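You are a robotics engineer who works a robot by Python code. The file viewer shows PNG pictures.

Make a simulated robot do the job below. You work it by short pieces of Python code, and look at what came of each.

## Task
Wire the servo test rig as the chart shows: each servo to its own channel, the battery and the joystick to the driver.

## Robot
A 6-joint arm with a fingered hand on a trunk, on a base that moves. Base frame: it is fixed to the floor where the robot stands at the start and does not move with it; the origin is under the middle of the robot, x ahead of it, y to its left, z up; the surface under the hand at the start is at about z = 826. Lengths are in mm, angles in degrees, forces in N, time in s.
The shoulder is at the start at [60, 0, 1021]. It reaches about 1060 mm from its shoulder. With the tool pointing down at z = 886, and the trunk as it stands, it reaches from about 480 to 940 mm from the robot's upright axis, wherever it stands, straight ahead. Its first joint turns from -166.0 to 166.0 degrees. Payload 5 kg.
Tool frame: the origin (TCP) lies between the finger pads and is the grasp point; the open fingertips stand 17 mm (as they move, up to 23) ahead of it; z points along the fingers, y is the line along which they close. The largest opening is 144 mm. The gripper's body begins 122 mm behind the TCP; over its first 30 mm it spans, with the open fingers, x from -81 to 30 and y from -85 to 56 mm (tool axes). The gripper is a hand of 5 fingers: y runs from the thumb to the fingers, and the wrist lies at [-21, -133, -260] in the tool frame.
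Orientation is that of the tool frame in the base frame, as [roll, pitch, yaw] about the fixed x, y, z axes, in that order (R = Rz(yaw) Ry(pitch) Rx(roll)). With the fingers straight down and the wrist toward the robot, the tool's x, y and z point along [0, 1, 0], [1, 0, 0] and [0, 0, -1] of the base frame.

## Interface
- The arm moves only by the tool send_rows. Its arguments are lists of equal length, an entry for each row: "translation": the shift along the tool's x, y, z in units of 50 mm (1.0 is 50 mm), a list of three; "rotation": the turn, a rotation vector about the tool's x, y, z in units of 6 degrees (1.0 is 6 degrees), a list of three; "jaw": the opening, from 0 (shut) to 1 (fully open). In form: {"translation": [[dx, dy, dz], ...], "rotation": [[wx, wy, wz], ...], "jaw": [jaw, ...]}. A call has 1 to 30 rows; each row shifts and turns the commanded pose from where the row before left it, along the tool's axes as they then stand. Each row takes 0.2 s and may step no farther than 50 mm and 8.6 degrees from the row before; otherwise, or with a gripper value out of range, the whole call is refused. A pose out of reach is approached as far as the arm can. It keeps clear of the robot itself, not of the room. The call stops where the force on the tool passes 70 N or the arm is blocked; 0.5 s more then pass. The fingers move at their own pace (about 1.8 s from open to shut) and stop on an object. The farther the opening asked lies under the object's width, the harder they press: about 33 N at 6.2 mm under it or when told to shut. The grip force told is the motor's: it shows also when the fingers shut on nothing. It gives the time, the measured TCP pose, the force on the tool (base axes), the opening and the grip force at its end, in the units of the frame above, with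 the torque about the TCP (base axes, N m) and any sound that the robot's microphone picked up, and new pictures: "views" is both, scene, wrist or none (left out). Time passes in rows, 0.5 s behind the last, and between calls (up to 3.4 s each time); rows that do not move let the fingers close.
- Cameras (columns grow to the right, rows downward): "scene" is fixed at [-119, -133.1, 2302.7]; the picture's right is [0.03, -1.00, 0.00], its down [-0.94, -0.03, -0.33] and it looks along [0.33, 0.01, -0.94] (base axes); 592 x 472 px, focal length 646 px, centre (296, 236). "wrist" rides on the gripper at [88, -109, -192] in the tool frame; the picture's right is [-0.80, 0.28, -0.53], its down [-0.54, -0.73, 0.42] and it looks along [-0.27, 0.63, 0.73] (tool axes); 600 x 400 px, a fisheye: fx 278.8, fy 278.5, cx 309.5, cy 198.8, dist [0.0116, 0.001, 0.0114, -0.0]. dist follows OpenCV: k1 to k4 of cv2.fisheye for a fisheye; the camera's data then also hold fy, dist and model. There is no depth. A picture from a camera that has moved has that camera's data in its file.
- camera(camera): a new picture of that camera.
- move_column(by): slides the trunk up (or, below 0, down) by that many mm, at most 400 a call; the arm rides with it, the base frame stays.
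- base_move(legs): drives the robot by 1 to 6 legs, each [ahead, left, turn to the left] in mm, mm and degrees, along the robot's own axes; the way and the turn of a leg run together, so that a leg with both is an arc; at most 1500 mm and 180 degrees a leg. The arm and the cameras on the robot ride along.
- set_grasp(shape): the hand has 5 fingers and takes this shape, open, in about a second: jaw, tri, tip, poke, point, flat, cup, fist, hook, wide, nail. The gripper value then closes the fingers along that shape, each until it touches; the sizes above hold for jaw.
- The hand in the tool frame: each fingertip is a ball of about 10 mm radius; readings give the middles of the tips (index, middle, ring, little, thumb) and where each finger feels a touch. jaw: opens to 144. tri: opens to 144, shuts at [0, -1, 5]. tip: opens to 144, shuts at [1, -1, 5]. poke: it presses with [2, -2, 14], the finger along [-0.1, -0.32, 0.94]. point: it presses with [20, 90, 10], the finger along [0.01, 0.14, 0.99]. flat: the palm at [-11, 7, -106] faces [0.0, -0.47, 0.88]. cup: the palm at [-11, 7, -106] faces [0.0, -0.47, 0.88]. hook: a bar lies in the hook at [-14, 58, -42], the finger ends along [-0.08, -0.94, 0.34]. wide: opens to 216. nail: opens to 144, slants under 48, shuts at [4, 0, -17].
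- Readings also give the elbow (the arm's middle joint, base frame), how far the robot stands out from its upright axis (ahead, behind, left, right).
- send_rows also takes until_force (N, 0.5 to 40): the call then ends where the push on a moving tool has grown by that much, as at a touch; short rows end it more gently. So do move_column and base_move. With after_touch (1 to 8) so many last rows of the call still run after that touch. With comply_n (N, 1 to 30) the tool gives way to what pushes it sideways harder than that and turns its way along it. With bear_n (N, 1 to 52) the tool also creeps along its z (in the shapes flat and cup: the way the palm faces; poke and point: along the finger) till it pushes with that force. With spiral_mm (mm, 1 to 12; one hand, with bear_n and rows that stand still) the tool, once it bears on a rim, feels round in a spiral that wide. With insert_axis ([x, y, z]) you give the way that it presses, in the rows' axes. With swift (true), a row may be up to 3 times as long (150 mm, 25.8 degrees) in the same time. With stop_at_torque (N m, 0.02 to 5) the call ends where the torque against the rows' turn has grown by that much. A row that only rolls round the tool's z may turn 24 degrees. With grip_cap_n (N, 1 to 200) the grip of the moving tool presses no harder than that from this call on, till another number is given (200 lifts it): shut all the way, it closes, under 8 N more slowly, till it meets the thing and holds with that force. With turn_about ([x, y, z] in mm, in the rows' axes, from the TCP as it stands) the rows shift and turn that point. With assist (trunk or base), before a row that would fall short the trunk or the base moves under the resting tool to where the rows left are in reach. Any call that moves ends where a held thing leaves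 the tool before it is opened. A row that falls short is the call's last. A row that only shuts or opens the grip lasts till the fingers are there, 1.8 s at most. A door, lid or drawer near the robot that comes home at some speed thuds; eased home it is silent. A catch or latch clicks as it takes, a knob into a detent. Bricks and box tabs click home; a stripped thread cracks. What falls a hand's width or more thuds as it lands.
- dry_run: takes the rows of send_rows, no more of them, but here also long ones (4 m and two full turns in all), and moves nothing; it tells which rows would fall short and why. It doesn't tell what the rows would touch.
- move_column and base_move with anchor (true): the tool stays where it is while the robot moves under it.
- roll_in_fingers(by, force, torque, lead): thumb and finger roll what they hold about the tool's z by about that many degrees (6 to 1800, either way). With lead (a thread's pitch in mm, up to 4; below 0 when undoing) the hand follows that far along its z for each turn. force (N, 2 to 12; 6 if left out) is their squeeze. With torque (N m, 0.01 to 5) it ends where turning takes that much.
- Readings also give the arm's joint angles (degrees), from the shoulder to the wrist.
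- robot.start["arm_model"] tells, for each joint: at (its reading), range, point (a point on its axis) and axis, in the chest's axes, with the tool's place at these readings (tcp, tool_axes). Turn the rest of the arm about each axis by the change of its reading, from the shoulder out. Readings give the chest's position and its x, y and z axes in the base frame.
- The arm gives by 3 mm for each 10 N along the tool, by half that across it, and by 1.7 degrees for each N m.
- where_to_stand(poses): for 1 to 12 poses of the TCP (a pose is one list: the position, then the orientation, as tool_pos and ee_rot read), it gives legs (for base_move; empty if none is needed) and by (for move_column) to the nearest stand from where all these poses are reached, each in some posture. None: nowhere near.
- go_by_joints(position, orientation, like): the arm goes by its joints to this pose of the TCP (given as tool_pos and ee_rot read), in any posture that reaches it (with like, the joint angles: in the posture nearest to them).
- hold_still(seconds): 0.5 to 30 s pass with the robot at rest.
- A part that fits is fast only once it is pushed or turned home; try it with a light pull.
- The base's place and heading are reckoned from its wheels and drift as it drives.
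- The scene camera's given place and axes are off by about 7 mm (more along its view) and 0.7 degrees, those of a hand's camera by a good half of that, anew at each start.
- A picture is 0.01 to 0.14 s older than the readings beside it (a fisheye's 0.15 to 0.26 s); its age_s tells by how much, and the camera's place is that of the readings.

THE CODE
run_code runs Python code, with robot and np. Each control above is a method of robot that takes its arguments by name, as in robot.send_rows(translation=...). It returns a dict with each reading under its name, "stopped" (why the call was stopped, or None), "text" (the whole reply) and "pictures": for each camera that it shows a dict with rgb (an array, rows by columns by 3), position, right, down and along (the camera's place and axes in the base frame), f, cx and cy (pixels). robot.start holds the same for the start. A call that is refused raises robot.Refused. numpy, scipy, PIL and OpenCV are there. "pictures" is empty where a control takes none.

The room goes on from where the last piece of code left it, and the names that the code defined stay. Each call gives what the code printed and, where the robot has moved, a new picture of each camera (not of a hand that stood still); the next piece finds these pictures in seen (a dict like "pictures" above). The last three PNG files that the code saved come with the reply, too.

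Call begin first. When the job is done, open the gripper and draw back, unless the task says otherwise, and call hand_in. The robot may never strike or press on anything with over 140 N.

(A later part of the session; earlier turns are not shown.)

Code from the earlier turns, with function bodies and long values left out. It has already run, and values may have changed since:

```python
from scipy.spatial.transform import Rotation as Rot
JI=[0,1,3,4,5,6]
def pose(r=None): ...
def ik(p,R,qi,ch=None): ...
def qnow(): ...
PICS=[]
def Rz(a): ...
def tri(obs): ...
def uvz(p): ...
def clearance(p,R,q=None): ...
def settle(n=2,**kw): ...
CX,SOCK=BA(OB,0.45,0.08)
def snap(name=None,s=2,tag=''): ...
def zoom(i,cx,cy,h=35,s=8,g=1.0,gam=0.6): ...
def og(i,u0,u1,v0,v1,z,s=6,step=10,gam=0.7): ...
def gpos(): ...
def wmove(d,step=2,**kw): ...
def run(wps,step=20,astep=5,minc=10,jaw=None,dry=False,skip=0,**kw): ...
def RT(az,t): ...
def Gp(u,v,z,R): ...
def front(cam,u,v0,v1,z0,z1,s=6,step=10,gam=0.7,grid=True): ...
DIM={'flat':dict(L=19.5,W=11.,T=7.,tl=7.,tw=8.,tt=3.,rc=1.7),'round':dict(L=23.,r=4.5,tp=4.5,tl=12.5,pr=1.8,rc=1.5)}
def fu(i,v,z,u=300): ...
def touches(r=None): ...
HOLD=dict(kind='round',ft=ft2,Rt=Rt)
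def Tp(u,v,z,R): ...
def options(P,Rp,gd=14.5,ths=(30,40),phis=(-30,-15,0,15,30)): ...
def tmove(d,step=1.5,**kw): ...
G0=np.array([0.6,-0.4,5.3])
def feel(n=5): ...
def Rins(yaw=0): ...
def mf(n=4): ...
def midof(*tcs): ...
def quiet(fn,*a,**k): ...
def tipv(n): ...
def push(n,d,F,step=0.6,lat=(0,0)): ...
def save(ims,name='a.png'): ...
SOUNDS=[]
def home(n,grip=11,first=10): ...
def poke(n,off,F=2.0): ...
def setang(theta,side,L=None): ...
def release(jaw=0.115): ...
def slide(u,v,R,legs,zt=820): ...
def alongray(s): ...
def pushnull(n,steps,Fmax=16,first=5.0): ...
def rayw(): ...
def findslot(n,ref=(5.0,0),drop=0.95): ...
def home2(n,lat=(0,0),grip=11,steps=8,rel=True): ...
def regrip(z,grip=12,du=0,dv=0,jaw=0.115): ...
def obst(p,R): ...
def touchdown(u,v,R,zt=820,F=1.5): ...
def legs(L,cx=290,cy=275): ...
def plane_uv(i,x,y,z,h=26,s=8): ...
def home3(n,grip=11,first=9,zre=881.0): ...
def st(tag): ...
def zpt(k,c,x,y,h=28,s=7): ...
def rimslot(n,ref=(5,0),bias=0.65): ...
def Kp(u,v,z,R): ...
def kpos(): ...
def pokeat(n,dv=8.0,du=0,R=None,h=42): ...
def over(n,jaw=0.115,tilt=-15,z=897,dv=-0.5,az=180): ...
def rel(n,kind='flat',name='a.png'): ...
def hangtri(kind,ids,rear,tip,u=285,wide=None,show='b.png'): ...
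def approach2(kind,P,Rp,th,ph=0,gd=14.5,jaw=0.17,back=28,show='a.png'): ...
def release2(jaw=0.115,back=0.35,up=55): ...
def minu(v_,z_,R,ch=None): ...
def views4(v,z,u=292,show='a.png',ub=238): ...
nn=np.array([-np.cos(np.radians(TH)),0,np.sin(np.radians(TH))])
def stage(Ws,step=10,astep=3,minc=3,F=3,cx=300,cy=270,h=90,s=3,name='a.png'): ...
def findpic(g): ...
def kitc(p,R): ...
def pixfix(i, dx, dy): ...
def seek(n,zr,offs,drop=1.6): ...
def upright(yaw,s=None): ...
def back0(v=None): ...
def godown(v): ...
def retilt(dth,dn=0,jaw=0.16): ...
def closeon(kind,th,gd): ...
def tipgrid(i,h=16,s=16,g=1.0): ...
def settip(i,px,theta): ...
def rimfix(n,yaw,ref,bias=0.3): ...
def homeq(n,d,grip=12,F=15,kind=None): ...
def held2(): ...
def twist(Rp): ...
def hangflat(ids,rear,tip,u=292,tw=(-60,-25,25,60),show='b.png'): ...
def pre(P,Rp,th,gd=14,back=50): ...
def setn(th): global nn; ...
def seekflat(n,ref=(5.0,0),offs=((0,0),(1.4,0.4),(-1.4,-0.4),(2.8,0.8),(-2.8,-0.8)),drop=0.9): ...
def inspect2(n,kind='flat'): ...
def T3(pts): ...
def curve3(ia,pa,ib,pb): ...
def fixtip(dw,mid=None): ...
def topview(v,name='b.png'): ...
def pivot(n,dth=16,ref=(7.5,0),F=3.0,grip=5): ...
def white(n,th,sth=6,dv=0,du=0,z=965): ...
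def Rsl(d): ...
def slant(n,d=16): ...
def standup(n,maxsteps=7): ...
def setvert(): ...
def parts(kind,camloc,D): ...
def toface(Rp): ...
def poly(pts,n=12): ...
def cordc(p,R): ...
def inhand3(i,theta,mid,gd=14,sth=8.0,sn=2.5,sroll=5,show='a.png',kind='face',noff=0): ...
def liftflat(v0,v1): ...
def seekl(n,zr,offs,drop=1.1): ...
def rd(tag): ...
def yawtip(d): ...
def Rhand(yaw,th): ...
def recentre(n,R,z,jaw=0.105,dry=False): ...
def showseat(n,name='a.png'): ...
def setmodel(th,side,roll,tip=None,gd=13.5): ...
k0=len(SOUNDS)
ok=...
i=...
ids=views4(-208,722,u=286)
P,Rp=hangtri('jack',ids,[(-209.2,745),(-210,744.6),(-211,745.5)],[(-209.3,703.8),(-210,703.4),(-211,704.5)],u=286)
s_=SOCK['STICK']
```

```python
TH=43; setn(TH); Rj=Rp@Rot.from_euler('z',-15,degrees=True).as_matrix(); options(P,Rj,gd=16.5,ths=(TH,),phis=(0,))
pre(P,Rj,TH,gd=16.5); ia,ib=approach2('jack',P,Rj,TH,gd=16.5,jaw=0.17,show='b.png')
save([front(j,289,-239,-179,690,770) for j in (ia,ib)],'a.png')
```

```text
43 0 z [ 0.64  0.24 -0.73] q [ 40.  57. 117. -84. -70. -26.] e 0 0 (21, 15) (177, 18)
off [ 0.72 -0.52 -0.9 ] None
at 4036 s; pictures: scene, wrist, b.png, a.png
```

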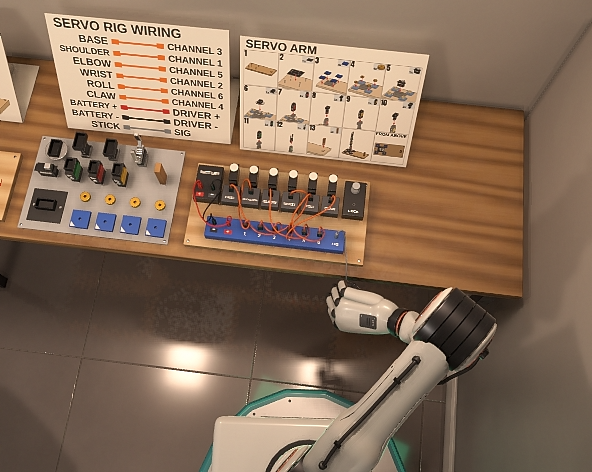

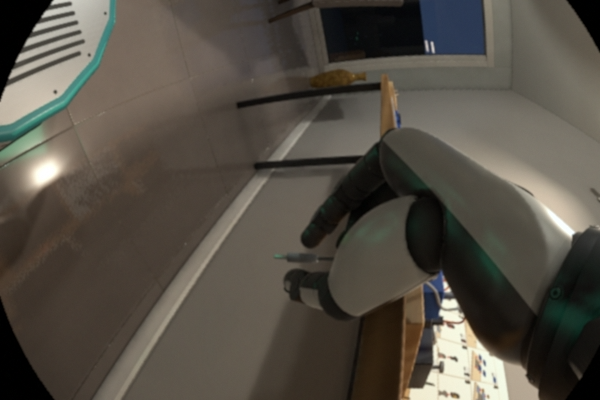

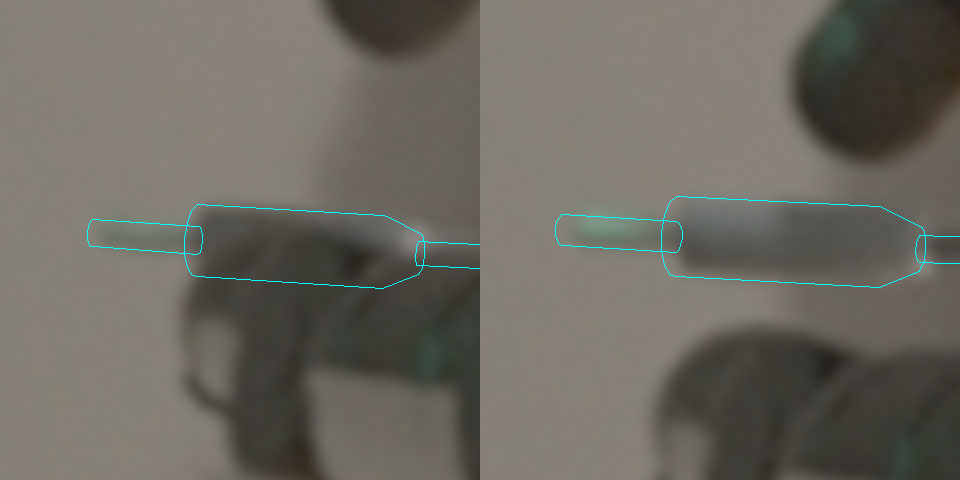

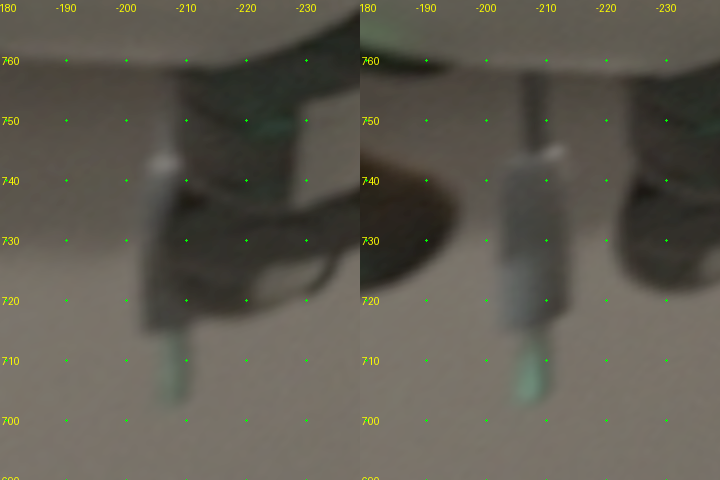

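```python
obs_r=[fu(i,*p,286) for i,p in zip(ids,[(-209.2,745),(-210,744.6),(-211,745.5)])]+[fu(ib,-208.3,744,289)]
obs_t=[fu(i,*p,286) for i,p in zip(ids,[(-209.3,703.8),(-210,703.4),(-211,704.5)])]+[fu(ib,-207.5,702.5,289)]
A_,e1=tri(obs_r); B_,e2=tri(obs_t); print(uvz(A_),e1,uvz(B_),e2)
ax=(B_-A_)/np.linalg.norm(B_-A_); Pj=(A_+B_)/2+ax*(21-14); g=Pj-ax*16.5; p,R=pose(); off=R.T@(g-p)-G0; print(off,off@nn)
tmove(off*0.85); settle(3); tc,i=closeon('jack',TH,16.5)
```

```text
[ 288.31 -209.06  743.94] [0.2, 0.5, 0.3, 0.4] [ 287.36 -209.41  703.11] [0.3, 0.5, 0.5, 0.6]
[ 0.53 -0.67 -2.28] -1.9437897728398008
touch [ 0.98  2.03  5.15  0.93 -7.03  5.1 ] tips [  2.5   9.3   6.2  -0.3 -13.8   5.3] rel [-1.52 -7.28 -1.05  1.23  6.78 -0.2 ] w 3.8 g 6.8
n off 0.3
in hand: theta 42.9 side -7.0 gd 16.0 wide [0.1  0.99 0.07] tip [20.92 -6.22 27.09] err 17.9
at 4042 s; pictures: scene, wrist, a.png
```

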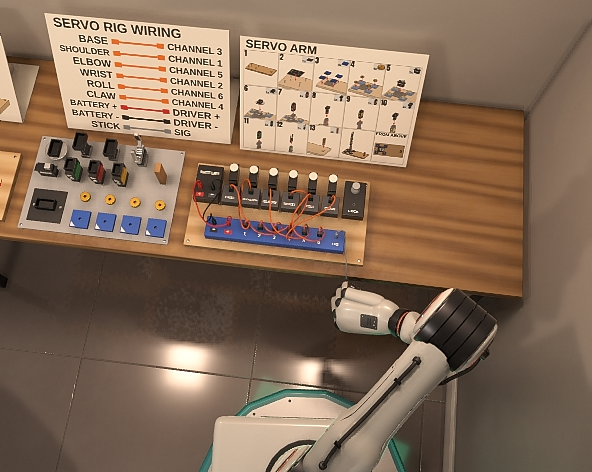

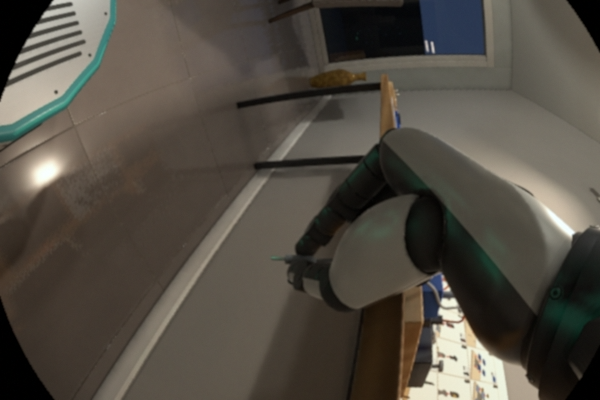

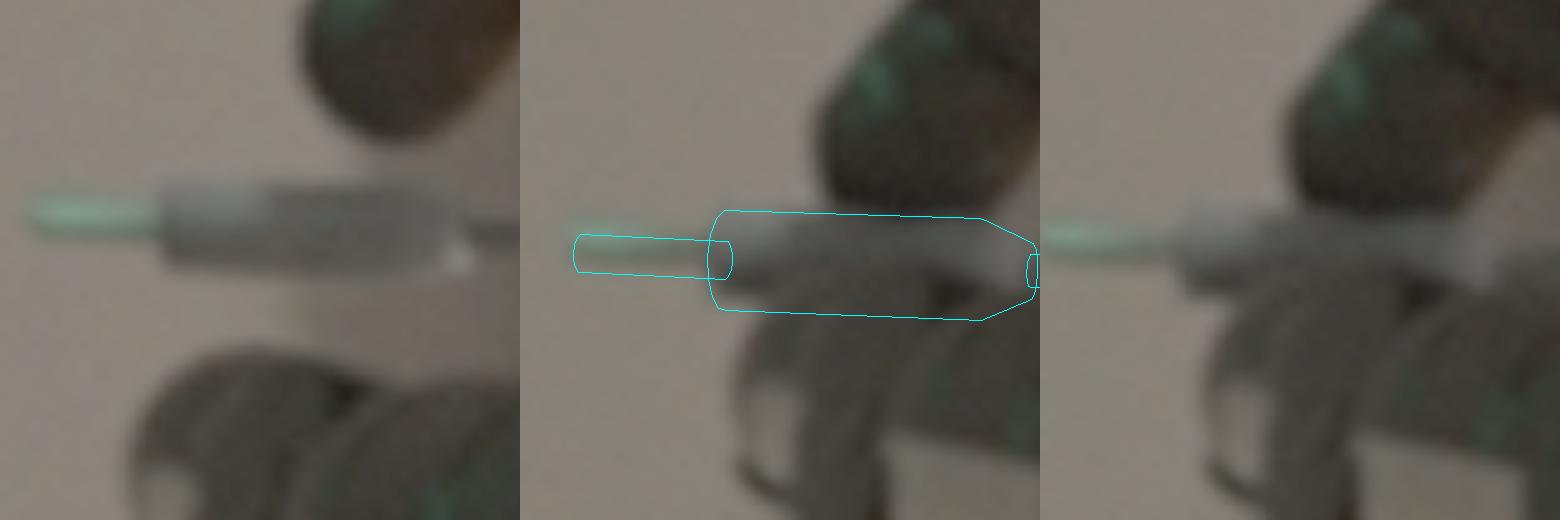

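```python
k0=len(SOUNDS); g=gpos(); R=pose()[1]; ig=i
Ws=[[Gp(g[0]-28,g[1]-5,g[2]+4,R),Gp(256,-220,780,RT(180,-38))],[Gp(256,-235,820,RT(180,-31)),Gp(262,-245,868,RT(180,-27))],[Gp(284,-255,925,RT(180,-29)),Gp(325,-255,962,RT(180,-35))]]
run(sum(Ws,[]),dry=True)
ok=stage(Ws,name='b.png',h=140,s=2,cx=300,cy=260)
ii=list(range(len(PICS)-3,len(PICS))); save([zoom(j,294,260,28,8,g=1.2) for j in [ig]+ii],'a.png'); print(SOUNDS[k0:],touches())
```

```text
20 E 0.0 dq 7.0 {'table': (22, 15, 0), 'rwall': (171, 18, 2), 'bwall': (477, 14, 19), 'chart': (313, 1, 19), 'rig': (148, 0, 19), 'kit': (364, 10, 0)}
[[  41.   57.  117.  -85.  -70.  -26.]
 [  43.   52.  124.  -83.  -67.  -30.]
 [  40.   42.  135.  -71.  -59.  -33.]
 [  39.   33.  134.  -87.  -56.  -12.]
 [  39.   25.  132.  -98.  -58.    6.]
 [  39.   20.  130. -100.  -62.   13.]
 [  38.   17.  128.  -97.  -64.   14.]] [ 37.  17. 127. -96. -65.  14.]
[ 257. -221.  780.] [ 0.8  1.  -0.4] None
[ 261. -244.  868.] [-0.1 -0.1 -0.3] None
[ 325. -255.  961.] [-0.4  0.7  0.1] None
[] [[1.4, 2.4, 5.3], None, None, None, [0.7, -5.6, 4.8]]
at 4055 s; pictures: scene, wrist, b.png, a.png
```

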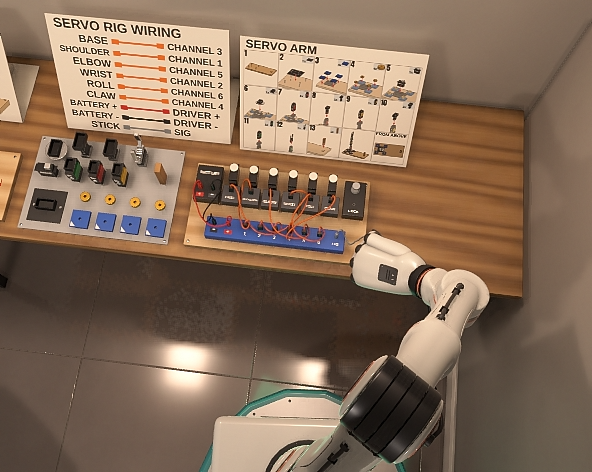

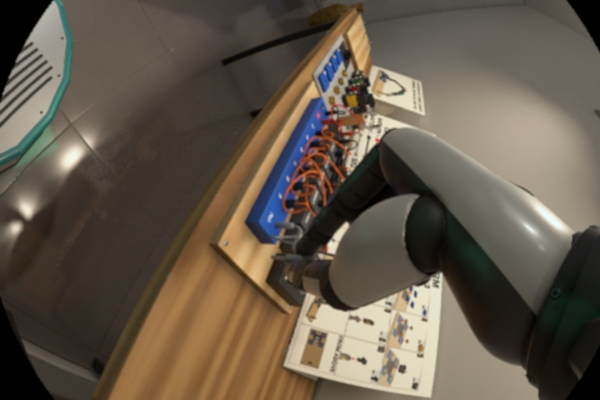

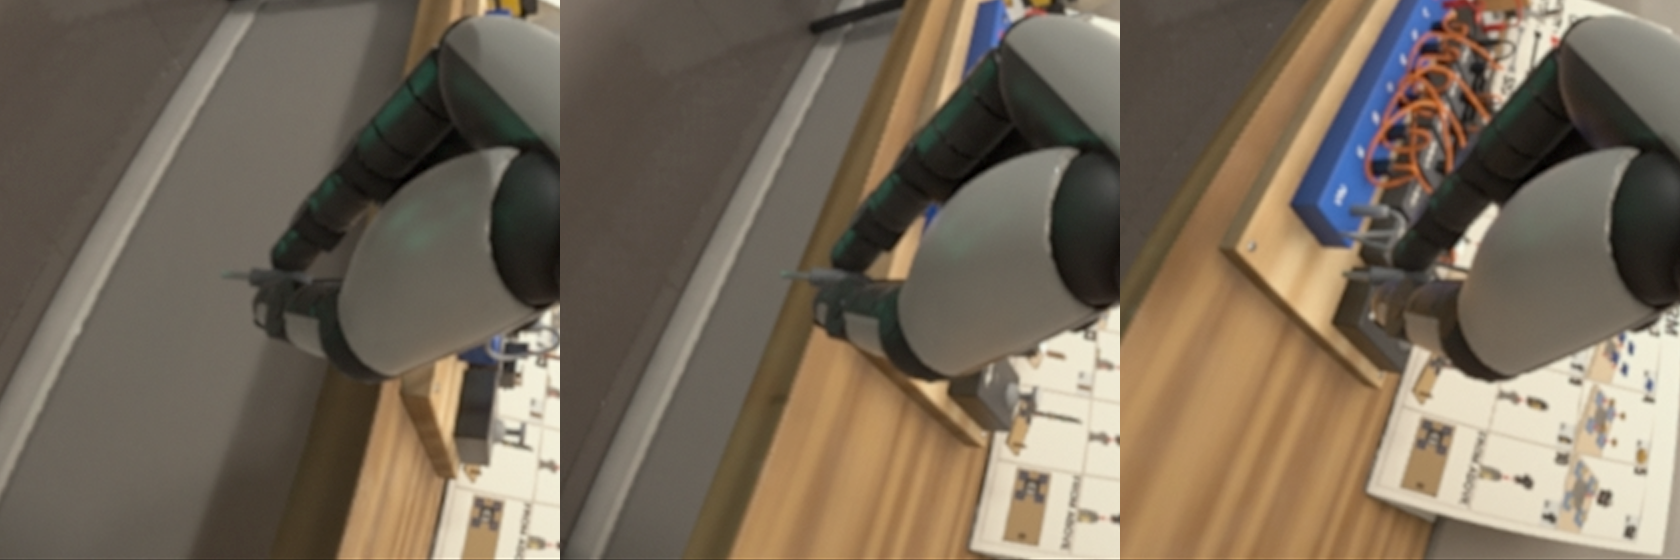

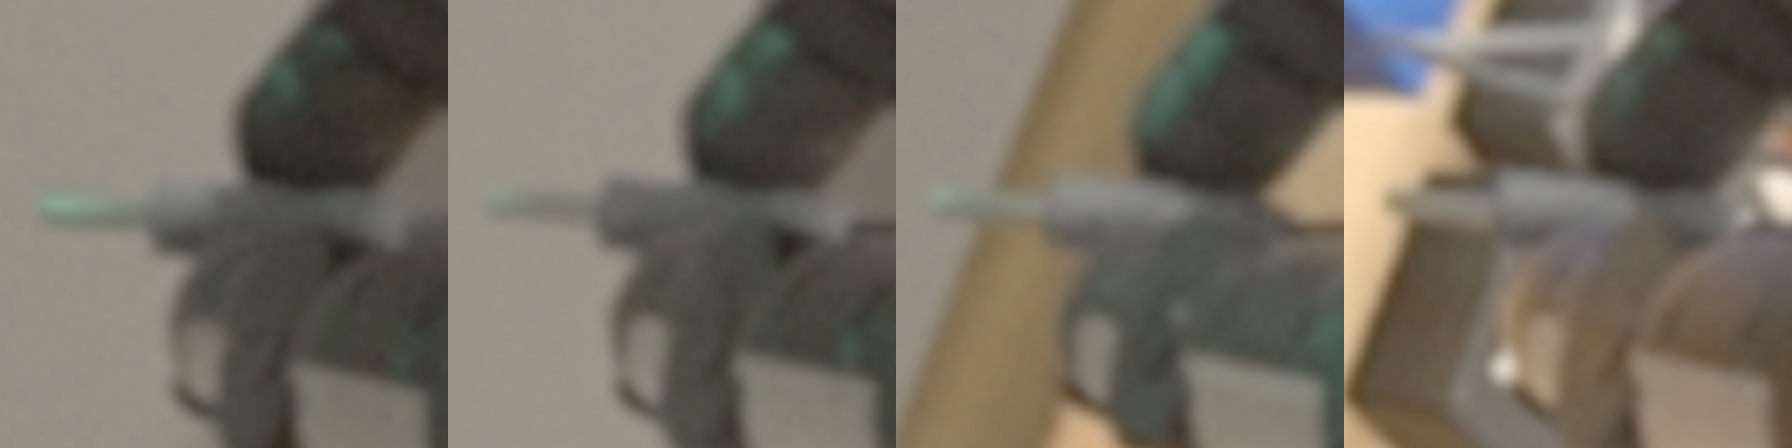

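```python
n='STICK'; s_=SOCK[n]; R=Rins(10)
Ws=[[Gp(390,-255,975,RT(180,-43))],[Gp(440,-235,970,Rz(8)@RT(180,-47))],[Tp(s_[0]-4,s_[1]-3,s_[2]+50,R)]]
run(sum(Ws,[])+[Tp(s_[0],s_[1],s_[2]-14,R)],dry=True); print(obst(*Tp(s_[0],s_[1],s_[2]-15,R)))
ok=stage(Ws,name='b.png',h=100,s=3,cx=290,cy=260,F=2.5)
ii=list(range(len(PICS)-3,len(PICS))); save([zoom(j,294,260,28,8,g=1.2) for j in ii],'a.png'); print(SOUNDS[k0:],touches())
```

```text
15 E 0.0 dq 3.0 {'table': (48, 1, 14), 'rwall': (184, 18, 7), 'bwall': (336, 1, 14), 'chart': (138, 1, 14), 'rig': (-7, 1, 14), 'kit': (349, 10, 14)}
[[ 38.  17. 127. -95. -65.  13.]
 [ 36.  19. 125. -91. -64.   9.]
 [ 35.  21. 122. -87. -64.   6.]
 [ 33.  27. 116. -87. -68.   4.]
 [ 31.  32. 109. -86. -71.   7.]
 [ 29.  38. 103. -85. -74.  14.]
 [ 29.  42. 102. -84. -73.  10.]
 [ 29.  46. 101. -83. -72.   7.]] [ 29.  46. 101. -83. -72.   7.]
{'knob': (16, 1), 'servos': (23, 0), 'box': (3, 1), 'board': (29, 1), 'chart': (131, 1)}
[ 390. -256.  975.] [-0.4 -0.  -0.5] None
[ 440. -234.  971.] [-0.2  0.5 -0.1] None
[ 470. -202.  944.] [-0.6 -0.3  0.4] None
[] [[1.1, 2.1, 6.5], None, None, None, [1.8, -6.7, 5.4]]
at 4065 s; pictures: scene, wrist, b.png, a.png
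```

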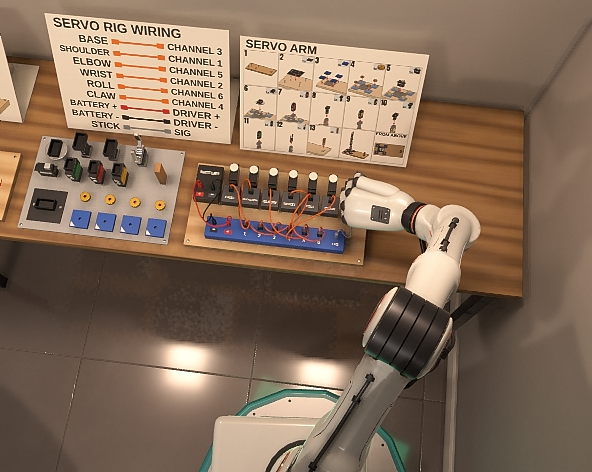

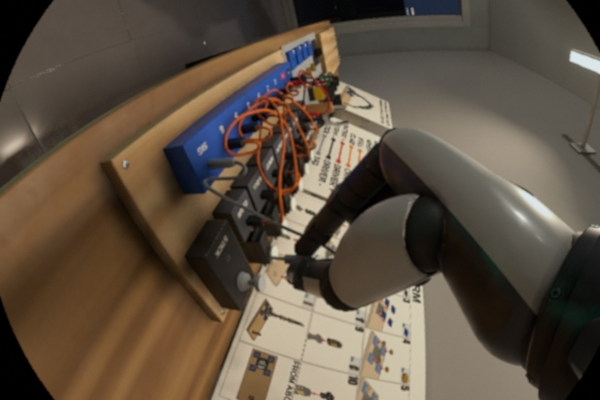

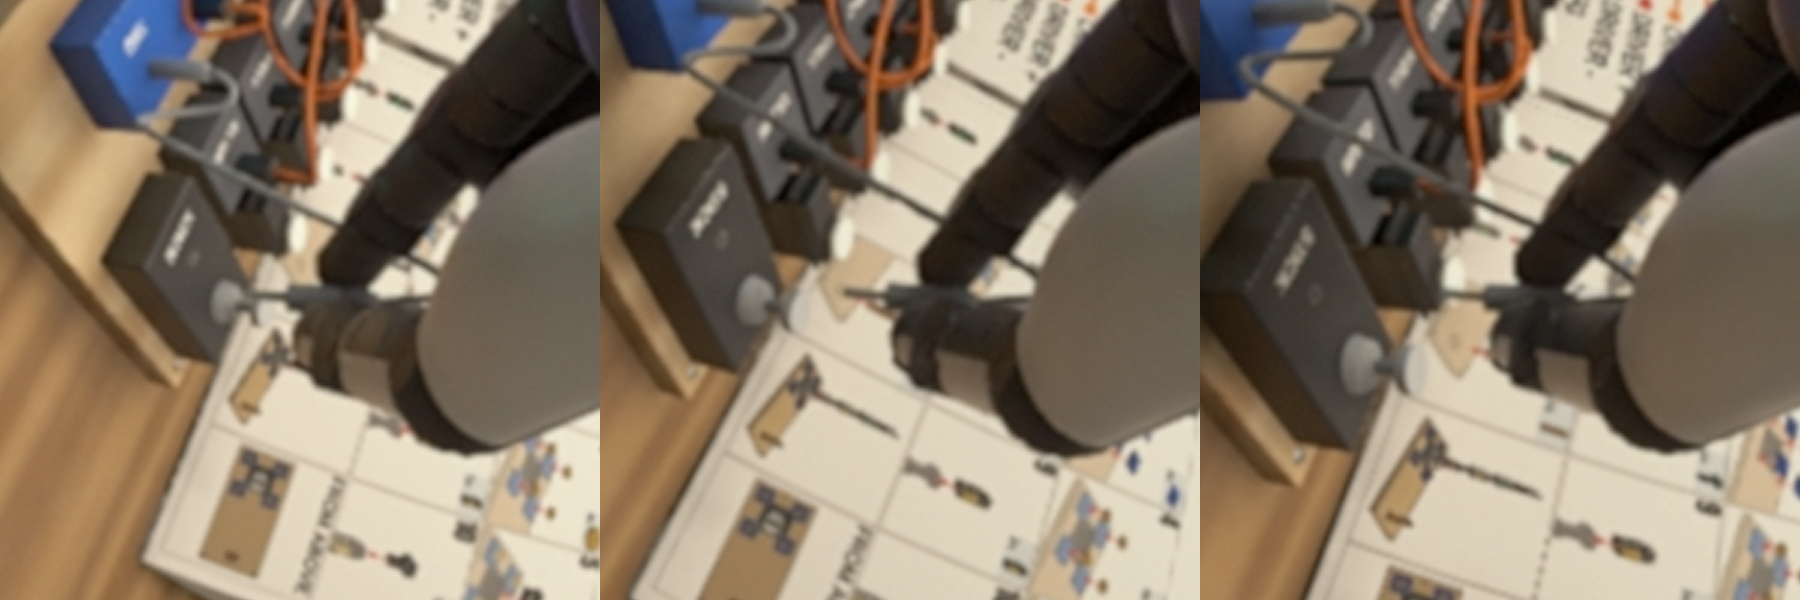

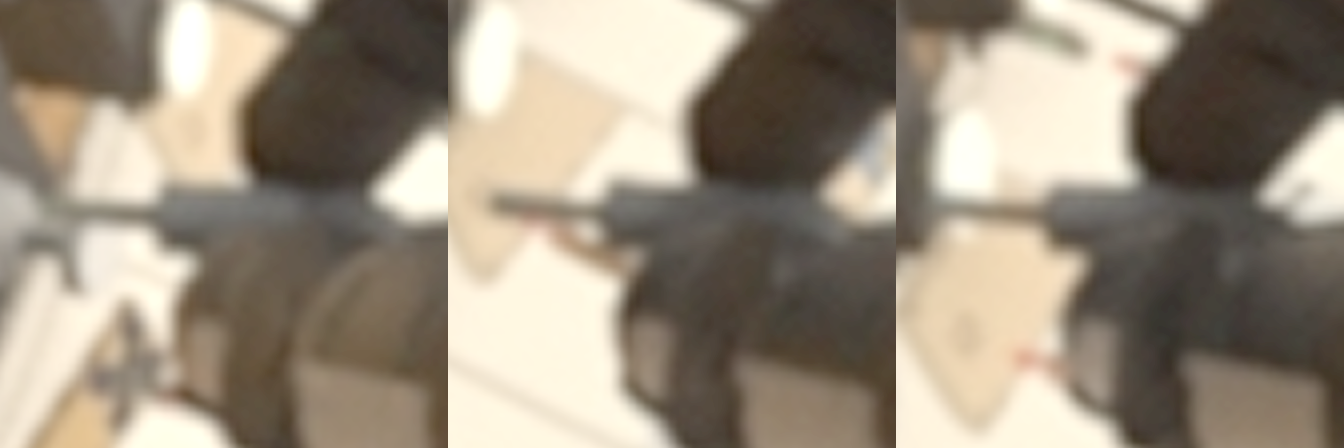

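```python
iw=len(PICS)-2
ok=stage([[Tp(s_[0]-6,s_[1]-3,s_[2]+12,R)]],step=6,h=60,s=6,cx=275,cy=255,minc=-20,name='b.png'); tc=feel(3); i=snap()
save([tipgrid(iw),tipgrid(i,g=1.8)]); print(HOLD['mid'],midof(tc))
```

```text
[ 473. -203.  906.] [ 0.5 -0.3  1.1] None
touch [ 1.13  1.73  6.07  1.27 -6.7   5.2 ] tips [  2.5   9.3   6.2  -0.3 -13.8   5.3] rel [-1.37 -7.57 -0.13  1.57  7.1  -0.1 ] w 2.7 g 6.8
model tip px [271.67 258.94]
model tip px [271.67 258.94]
[ 0.78 -2.5   5.16] [ 0.9  -2.48  5.42]
at 4069 s; pictures: scene, wrist, b.png, a.png
```

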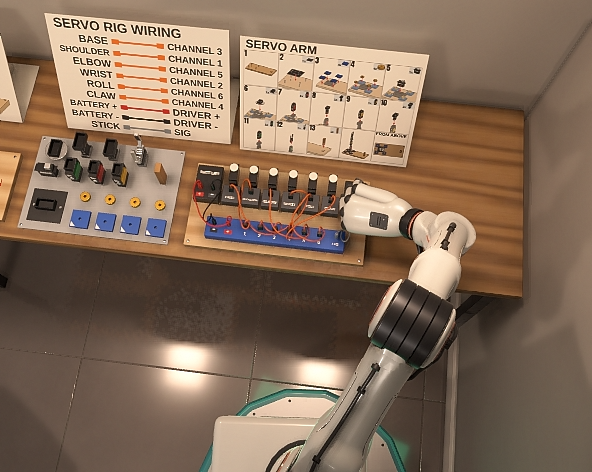

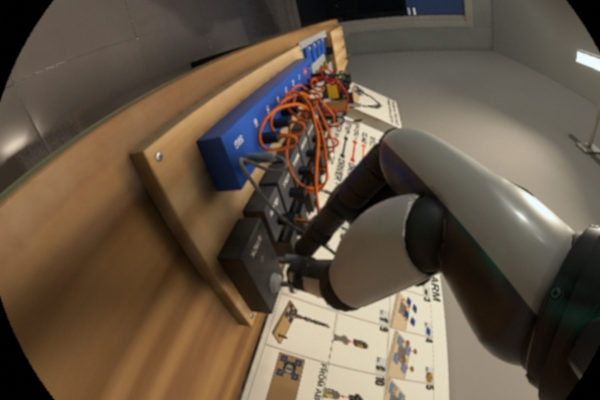

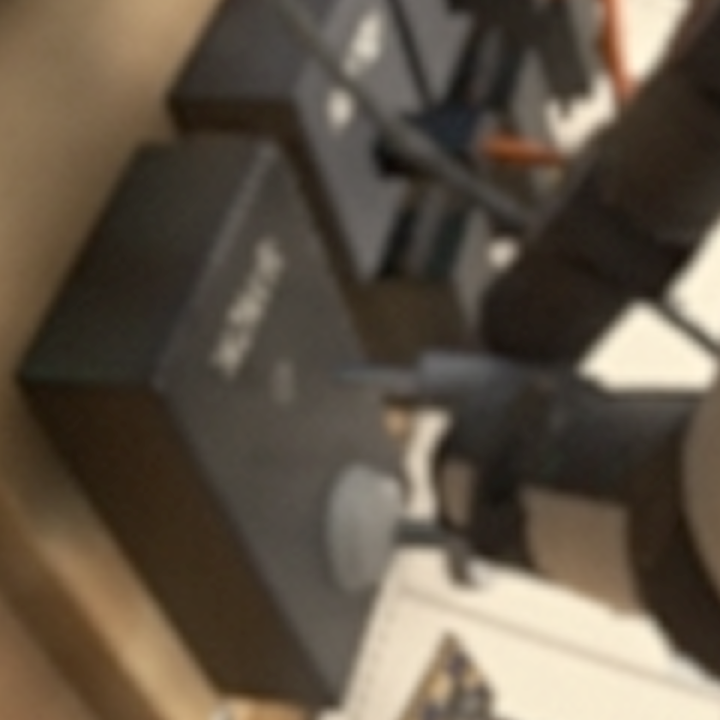

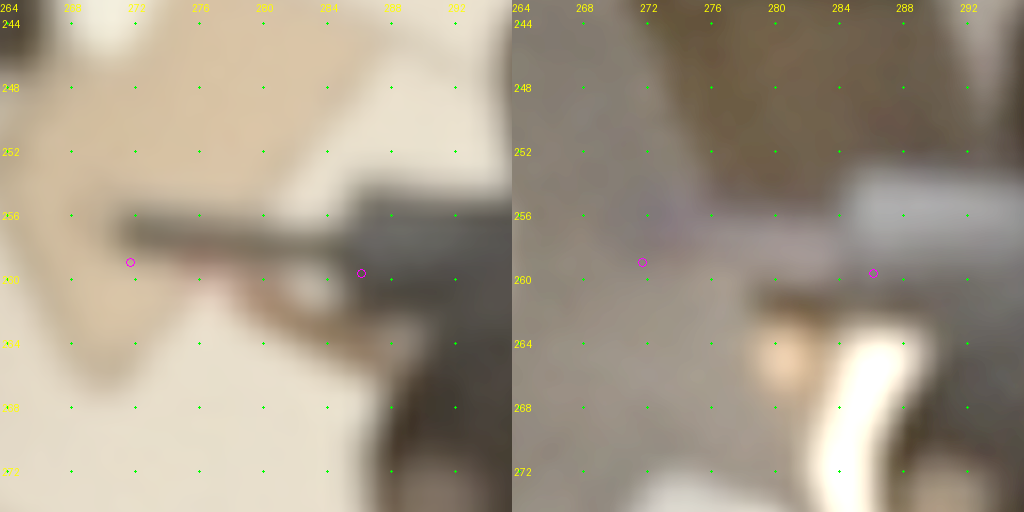

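```python
settip(iw,(270.9,256.9),43); upright(10); print(tipv(n))
zr=rimfix(n,10,(-6,2),bias=0.3); print(zr)
```

```text
theta 43.0 side -3.5 gd 17.3 tip [22.08 -4.39 27.99]
turn 3.4
[ 0.5  -0.26 -0.13] [[0.8, 1.1, 5.8], None, None, None, [1.6, -6.4, 5.2]]
(array([-3.32,  0.62, 10.85]), 1182, 11)
aligned [-6.84  2.68  2.97] 11
poke (-6, 2) -> [-5.57  2.19 -1.31] 9 F [0.06 0.1  0.9 ] z0 -1.18 
ray [ 0.7   0.57 -0.43] s -3.5
theta 48.3 side -6.4 gd 16.0 tip [22.99 -5.84 24.99]
turn 5.9
[-0.31 -0.37 -0.08] [[1.3, 2.2, 6.1], None, None, None, [1.0, -6.7, 4.9]]
-1.1767618518208474
at 4080 s; pictures: scene, wrist, b.png
```

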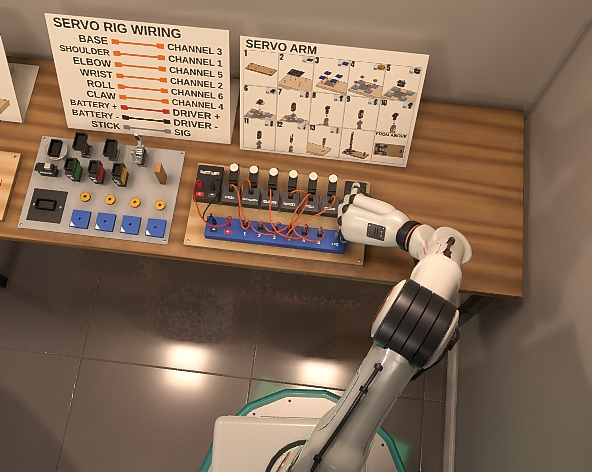

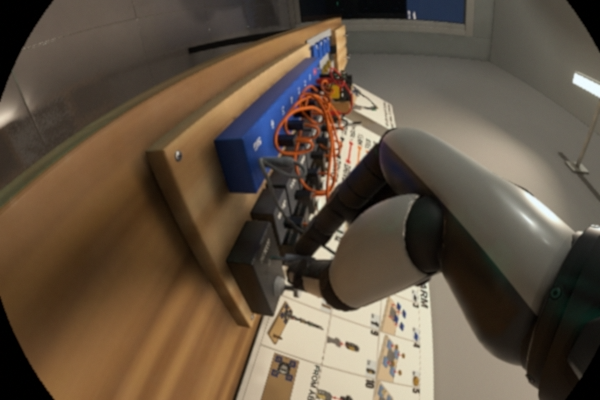

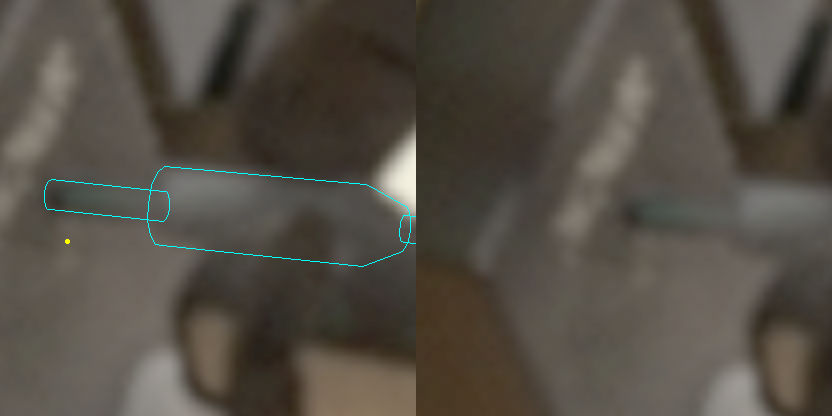

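```python
found=seek(n,0.3,[(0,0),(-1.6,0),(1.6,0)],drop=1.6); print(found)
```

```text
poke [0. 0.] -> [ 0.55  0.98 -3.68] 10 F [ 0.47 -0.42  1.94] z0 -3.39 
True
at 4086 s; pictures: scene, wrist, a.png
```

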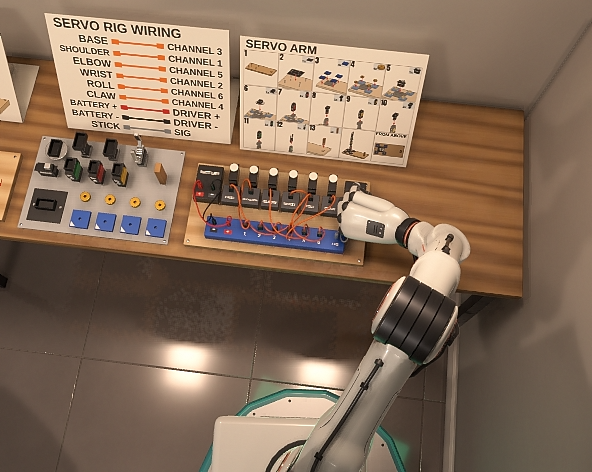

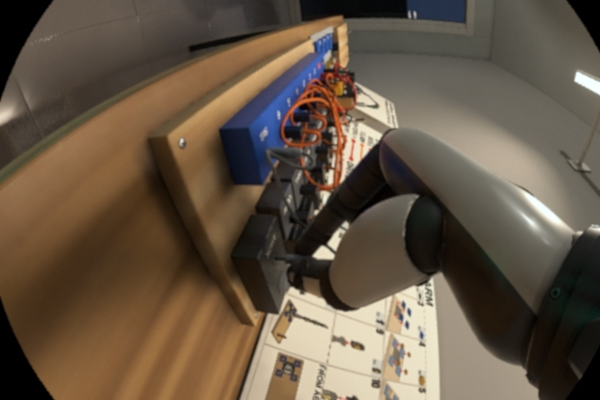

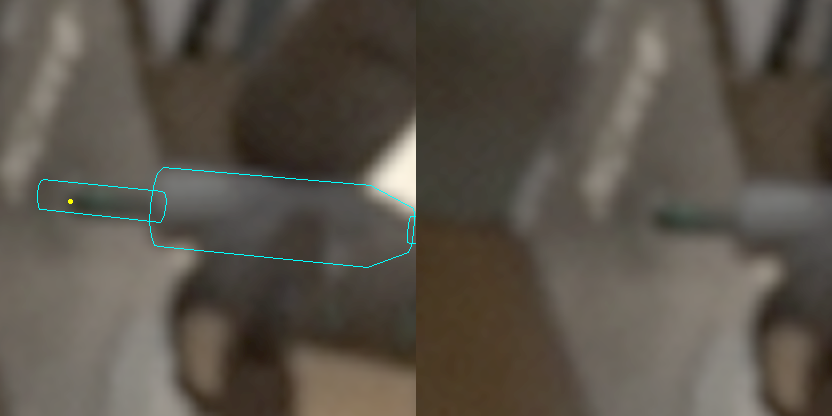

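```python
ia=len(PICS)-1; settle(1,jaw=0,grip_cap_n=9); t,f,i=push(n,4.5,6,step=0.9,lat=(0.3,-0.3))
save([zoom(j,290,258,26,9,g=1.6) for j in (ia,i)]); print(SOUNDS[k0:])
```

```text
push 4.5 6 -> [ 0.24  0.35 -6.02] 9 F [-0.12 -0.55  3.29] free [0.8, 1.8, 6.2] [-0.5, -6.0, 4.7]
[]
at 4089 s; pictures: scene, wrist, a.png
```

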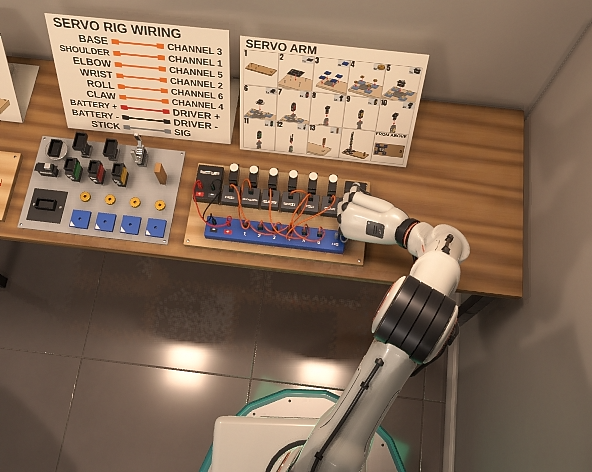

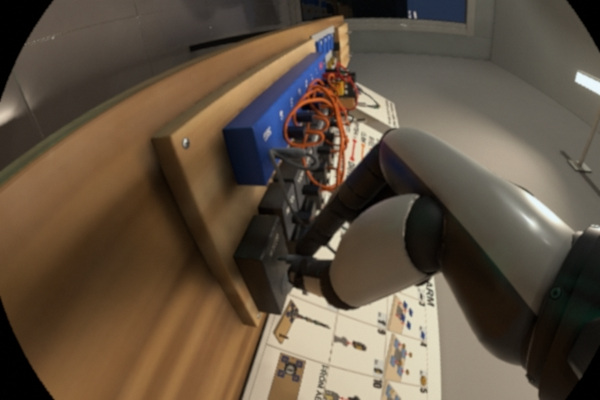

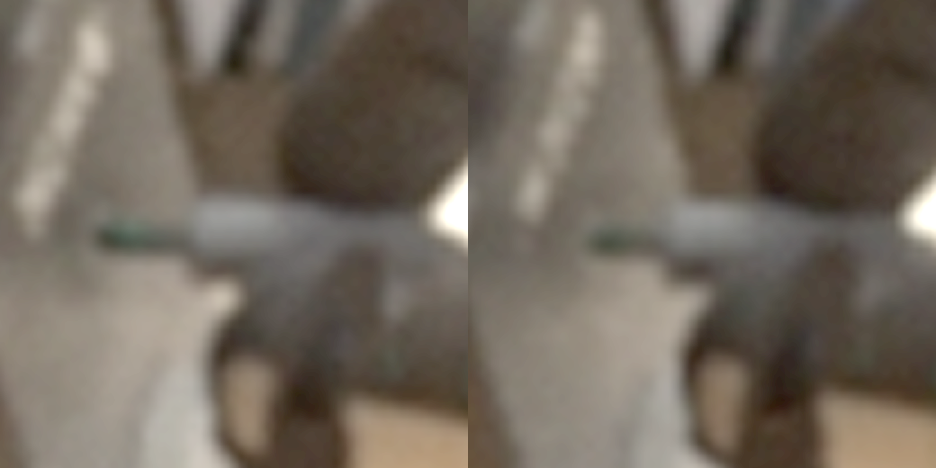

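```python
ia=i; settle(1,jaw=0,grip_cap_n=12); r=wmove([0,-0.3,-12],step=1.5,until_force=12); f=st('push'); t,i,k=tipv(n); print(t,SOUNDS[k0:])
save([zoom(j,290,258,26,9,g=1.6) for j in (ia,i)])
```

```text
>> heard: snap
push [ 474.16 -199.87  877.83] [-2.13 -0.84  9.59] [0.6, 2.0, 4.9] [0.5, -5.9, 5.1] [(4091.7, 'heard: snap')]
[  0.55  -0.2  -15.44] [(4091.7, 'heard: snap')]
at 4092 s; pictures: scene, wrist, a.png
```

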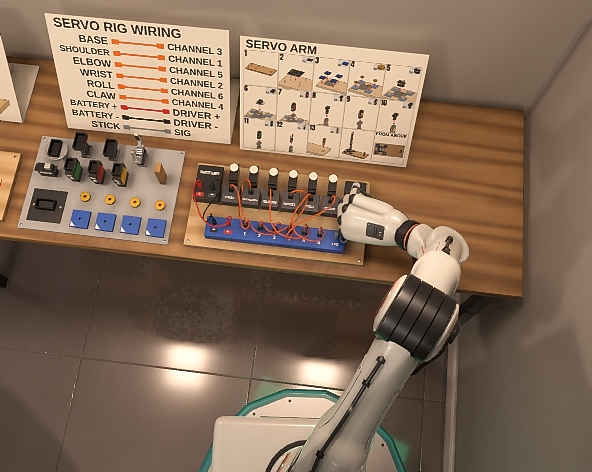

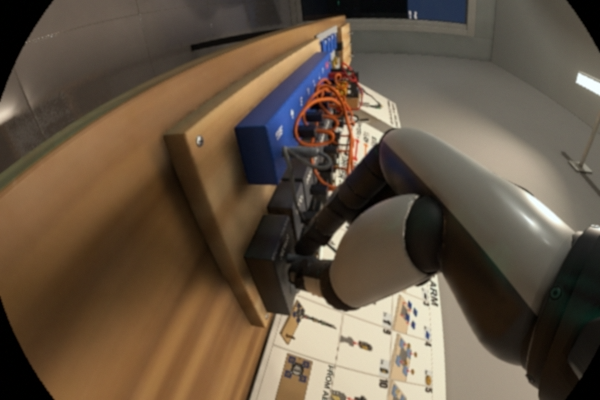

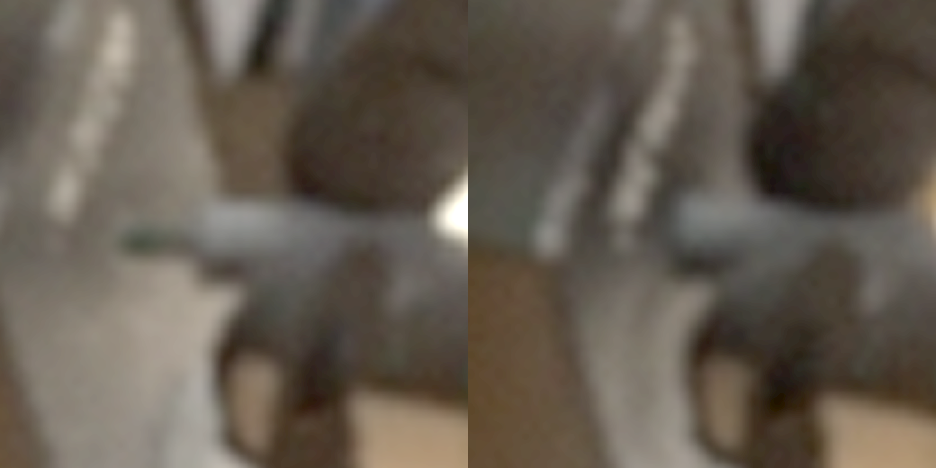

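```python
k0=len(SOUNDS)
ok=release2(jaw=0.12,back=0.35,up=70)
if not ok and np.linalg.norm(mf(3))<1.5: ok=release2(jaw=0.12,back=0.35,up=70)
print(ok,gpos(),SOUNDS[k0:],touches()); i=snap(); save([zoom(i,280,240,100,5)],'a.png')
```

```text
True [ 449.51 -205.06  951.01] [] None
at 4104 s; pictures: scene, wrist, a.png
```

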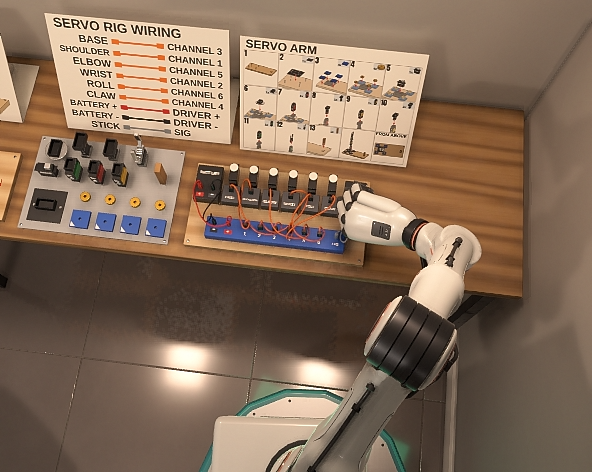

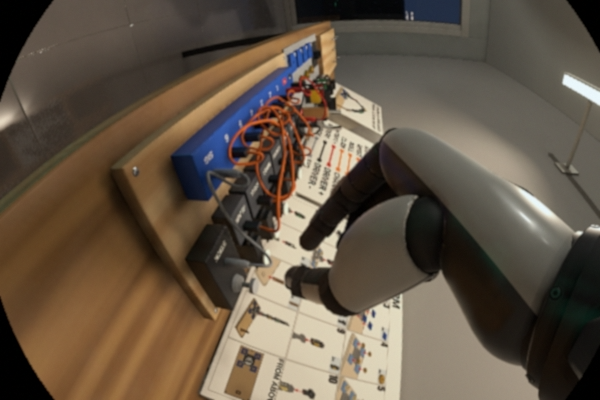

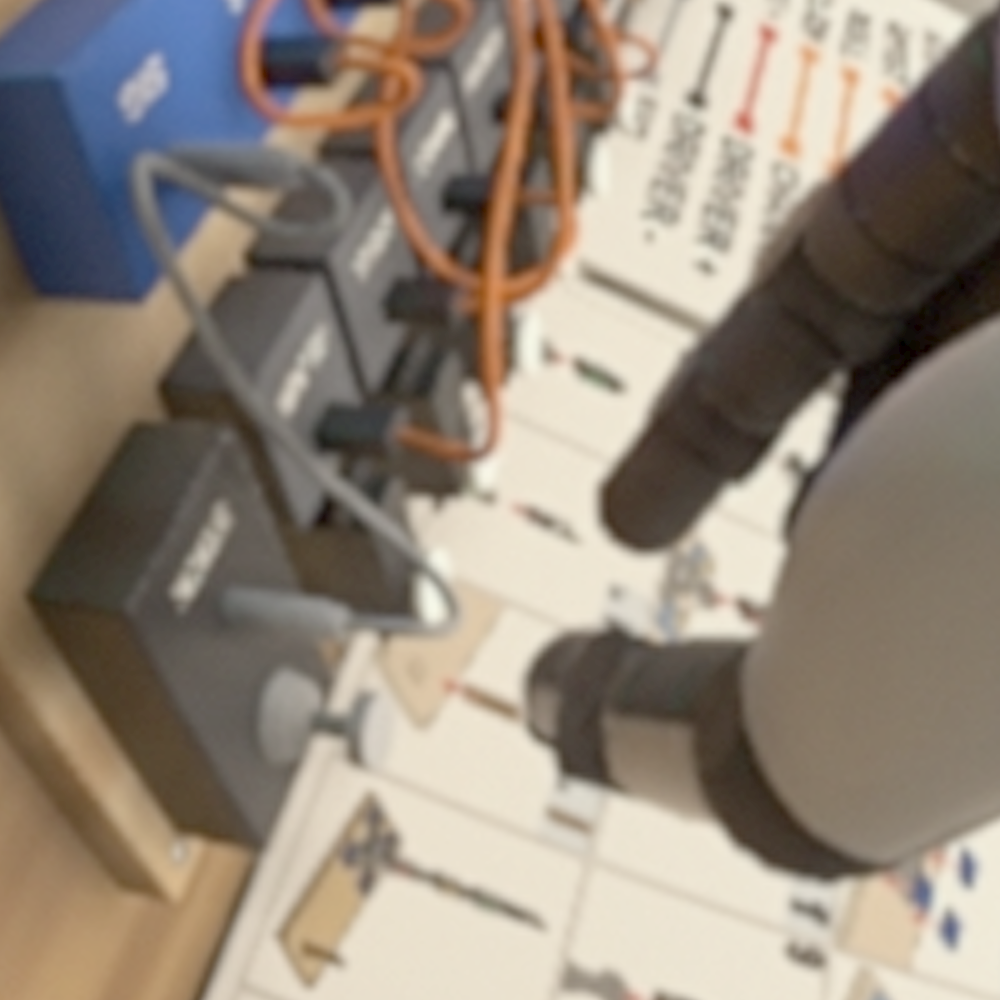

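```python
run([Gp(450,-205,985,RT(180,-40)),Gp(490,-160,985,RT(183,-22))],minc=3,astep=4); tv=[]
for v in (-160,-60,40,140,210):
    run([Gp(490,v,985,RT(183,-22))],minc=3,astep=4); settle(2); tv.append(snap())
save([og(tv[1],350,530,-230,60,864,6)],'a.png'); save([og(tv[2],350,530,-130,130,864,6)],'b.png'); save([og(tv[4],350,530,20,220,864,6)],'c.png'); print(SOUNDS)
```

```text
[(1558.1, 'heard: snap'), (1711.5, 'heard: snap'), (1915.6, 'heard: snap'), (1962.6, 'heard: snap'), (2120.8, 'heard: snap'), (2635.2, 'heard: snap'), (2833.1, 'heard: snap'), (2989.4, 'heard: snap'), (3090.6, 'heard: snap'), (3264.7, 'heard: snap'), (3391.7, 'heard: snap'), (3538.2, 'heard: snap'), (3795.7, 'heard: snap'), (3894.5, 'heard: snap'), (3996.4, 'heard: snap'), (4091.7, 'heard: snap')]
at 4117 s; pictures: scene, wrist, a.png, b.png, c.png
```

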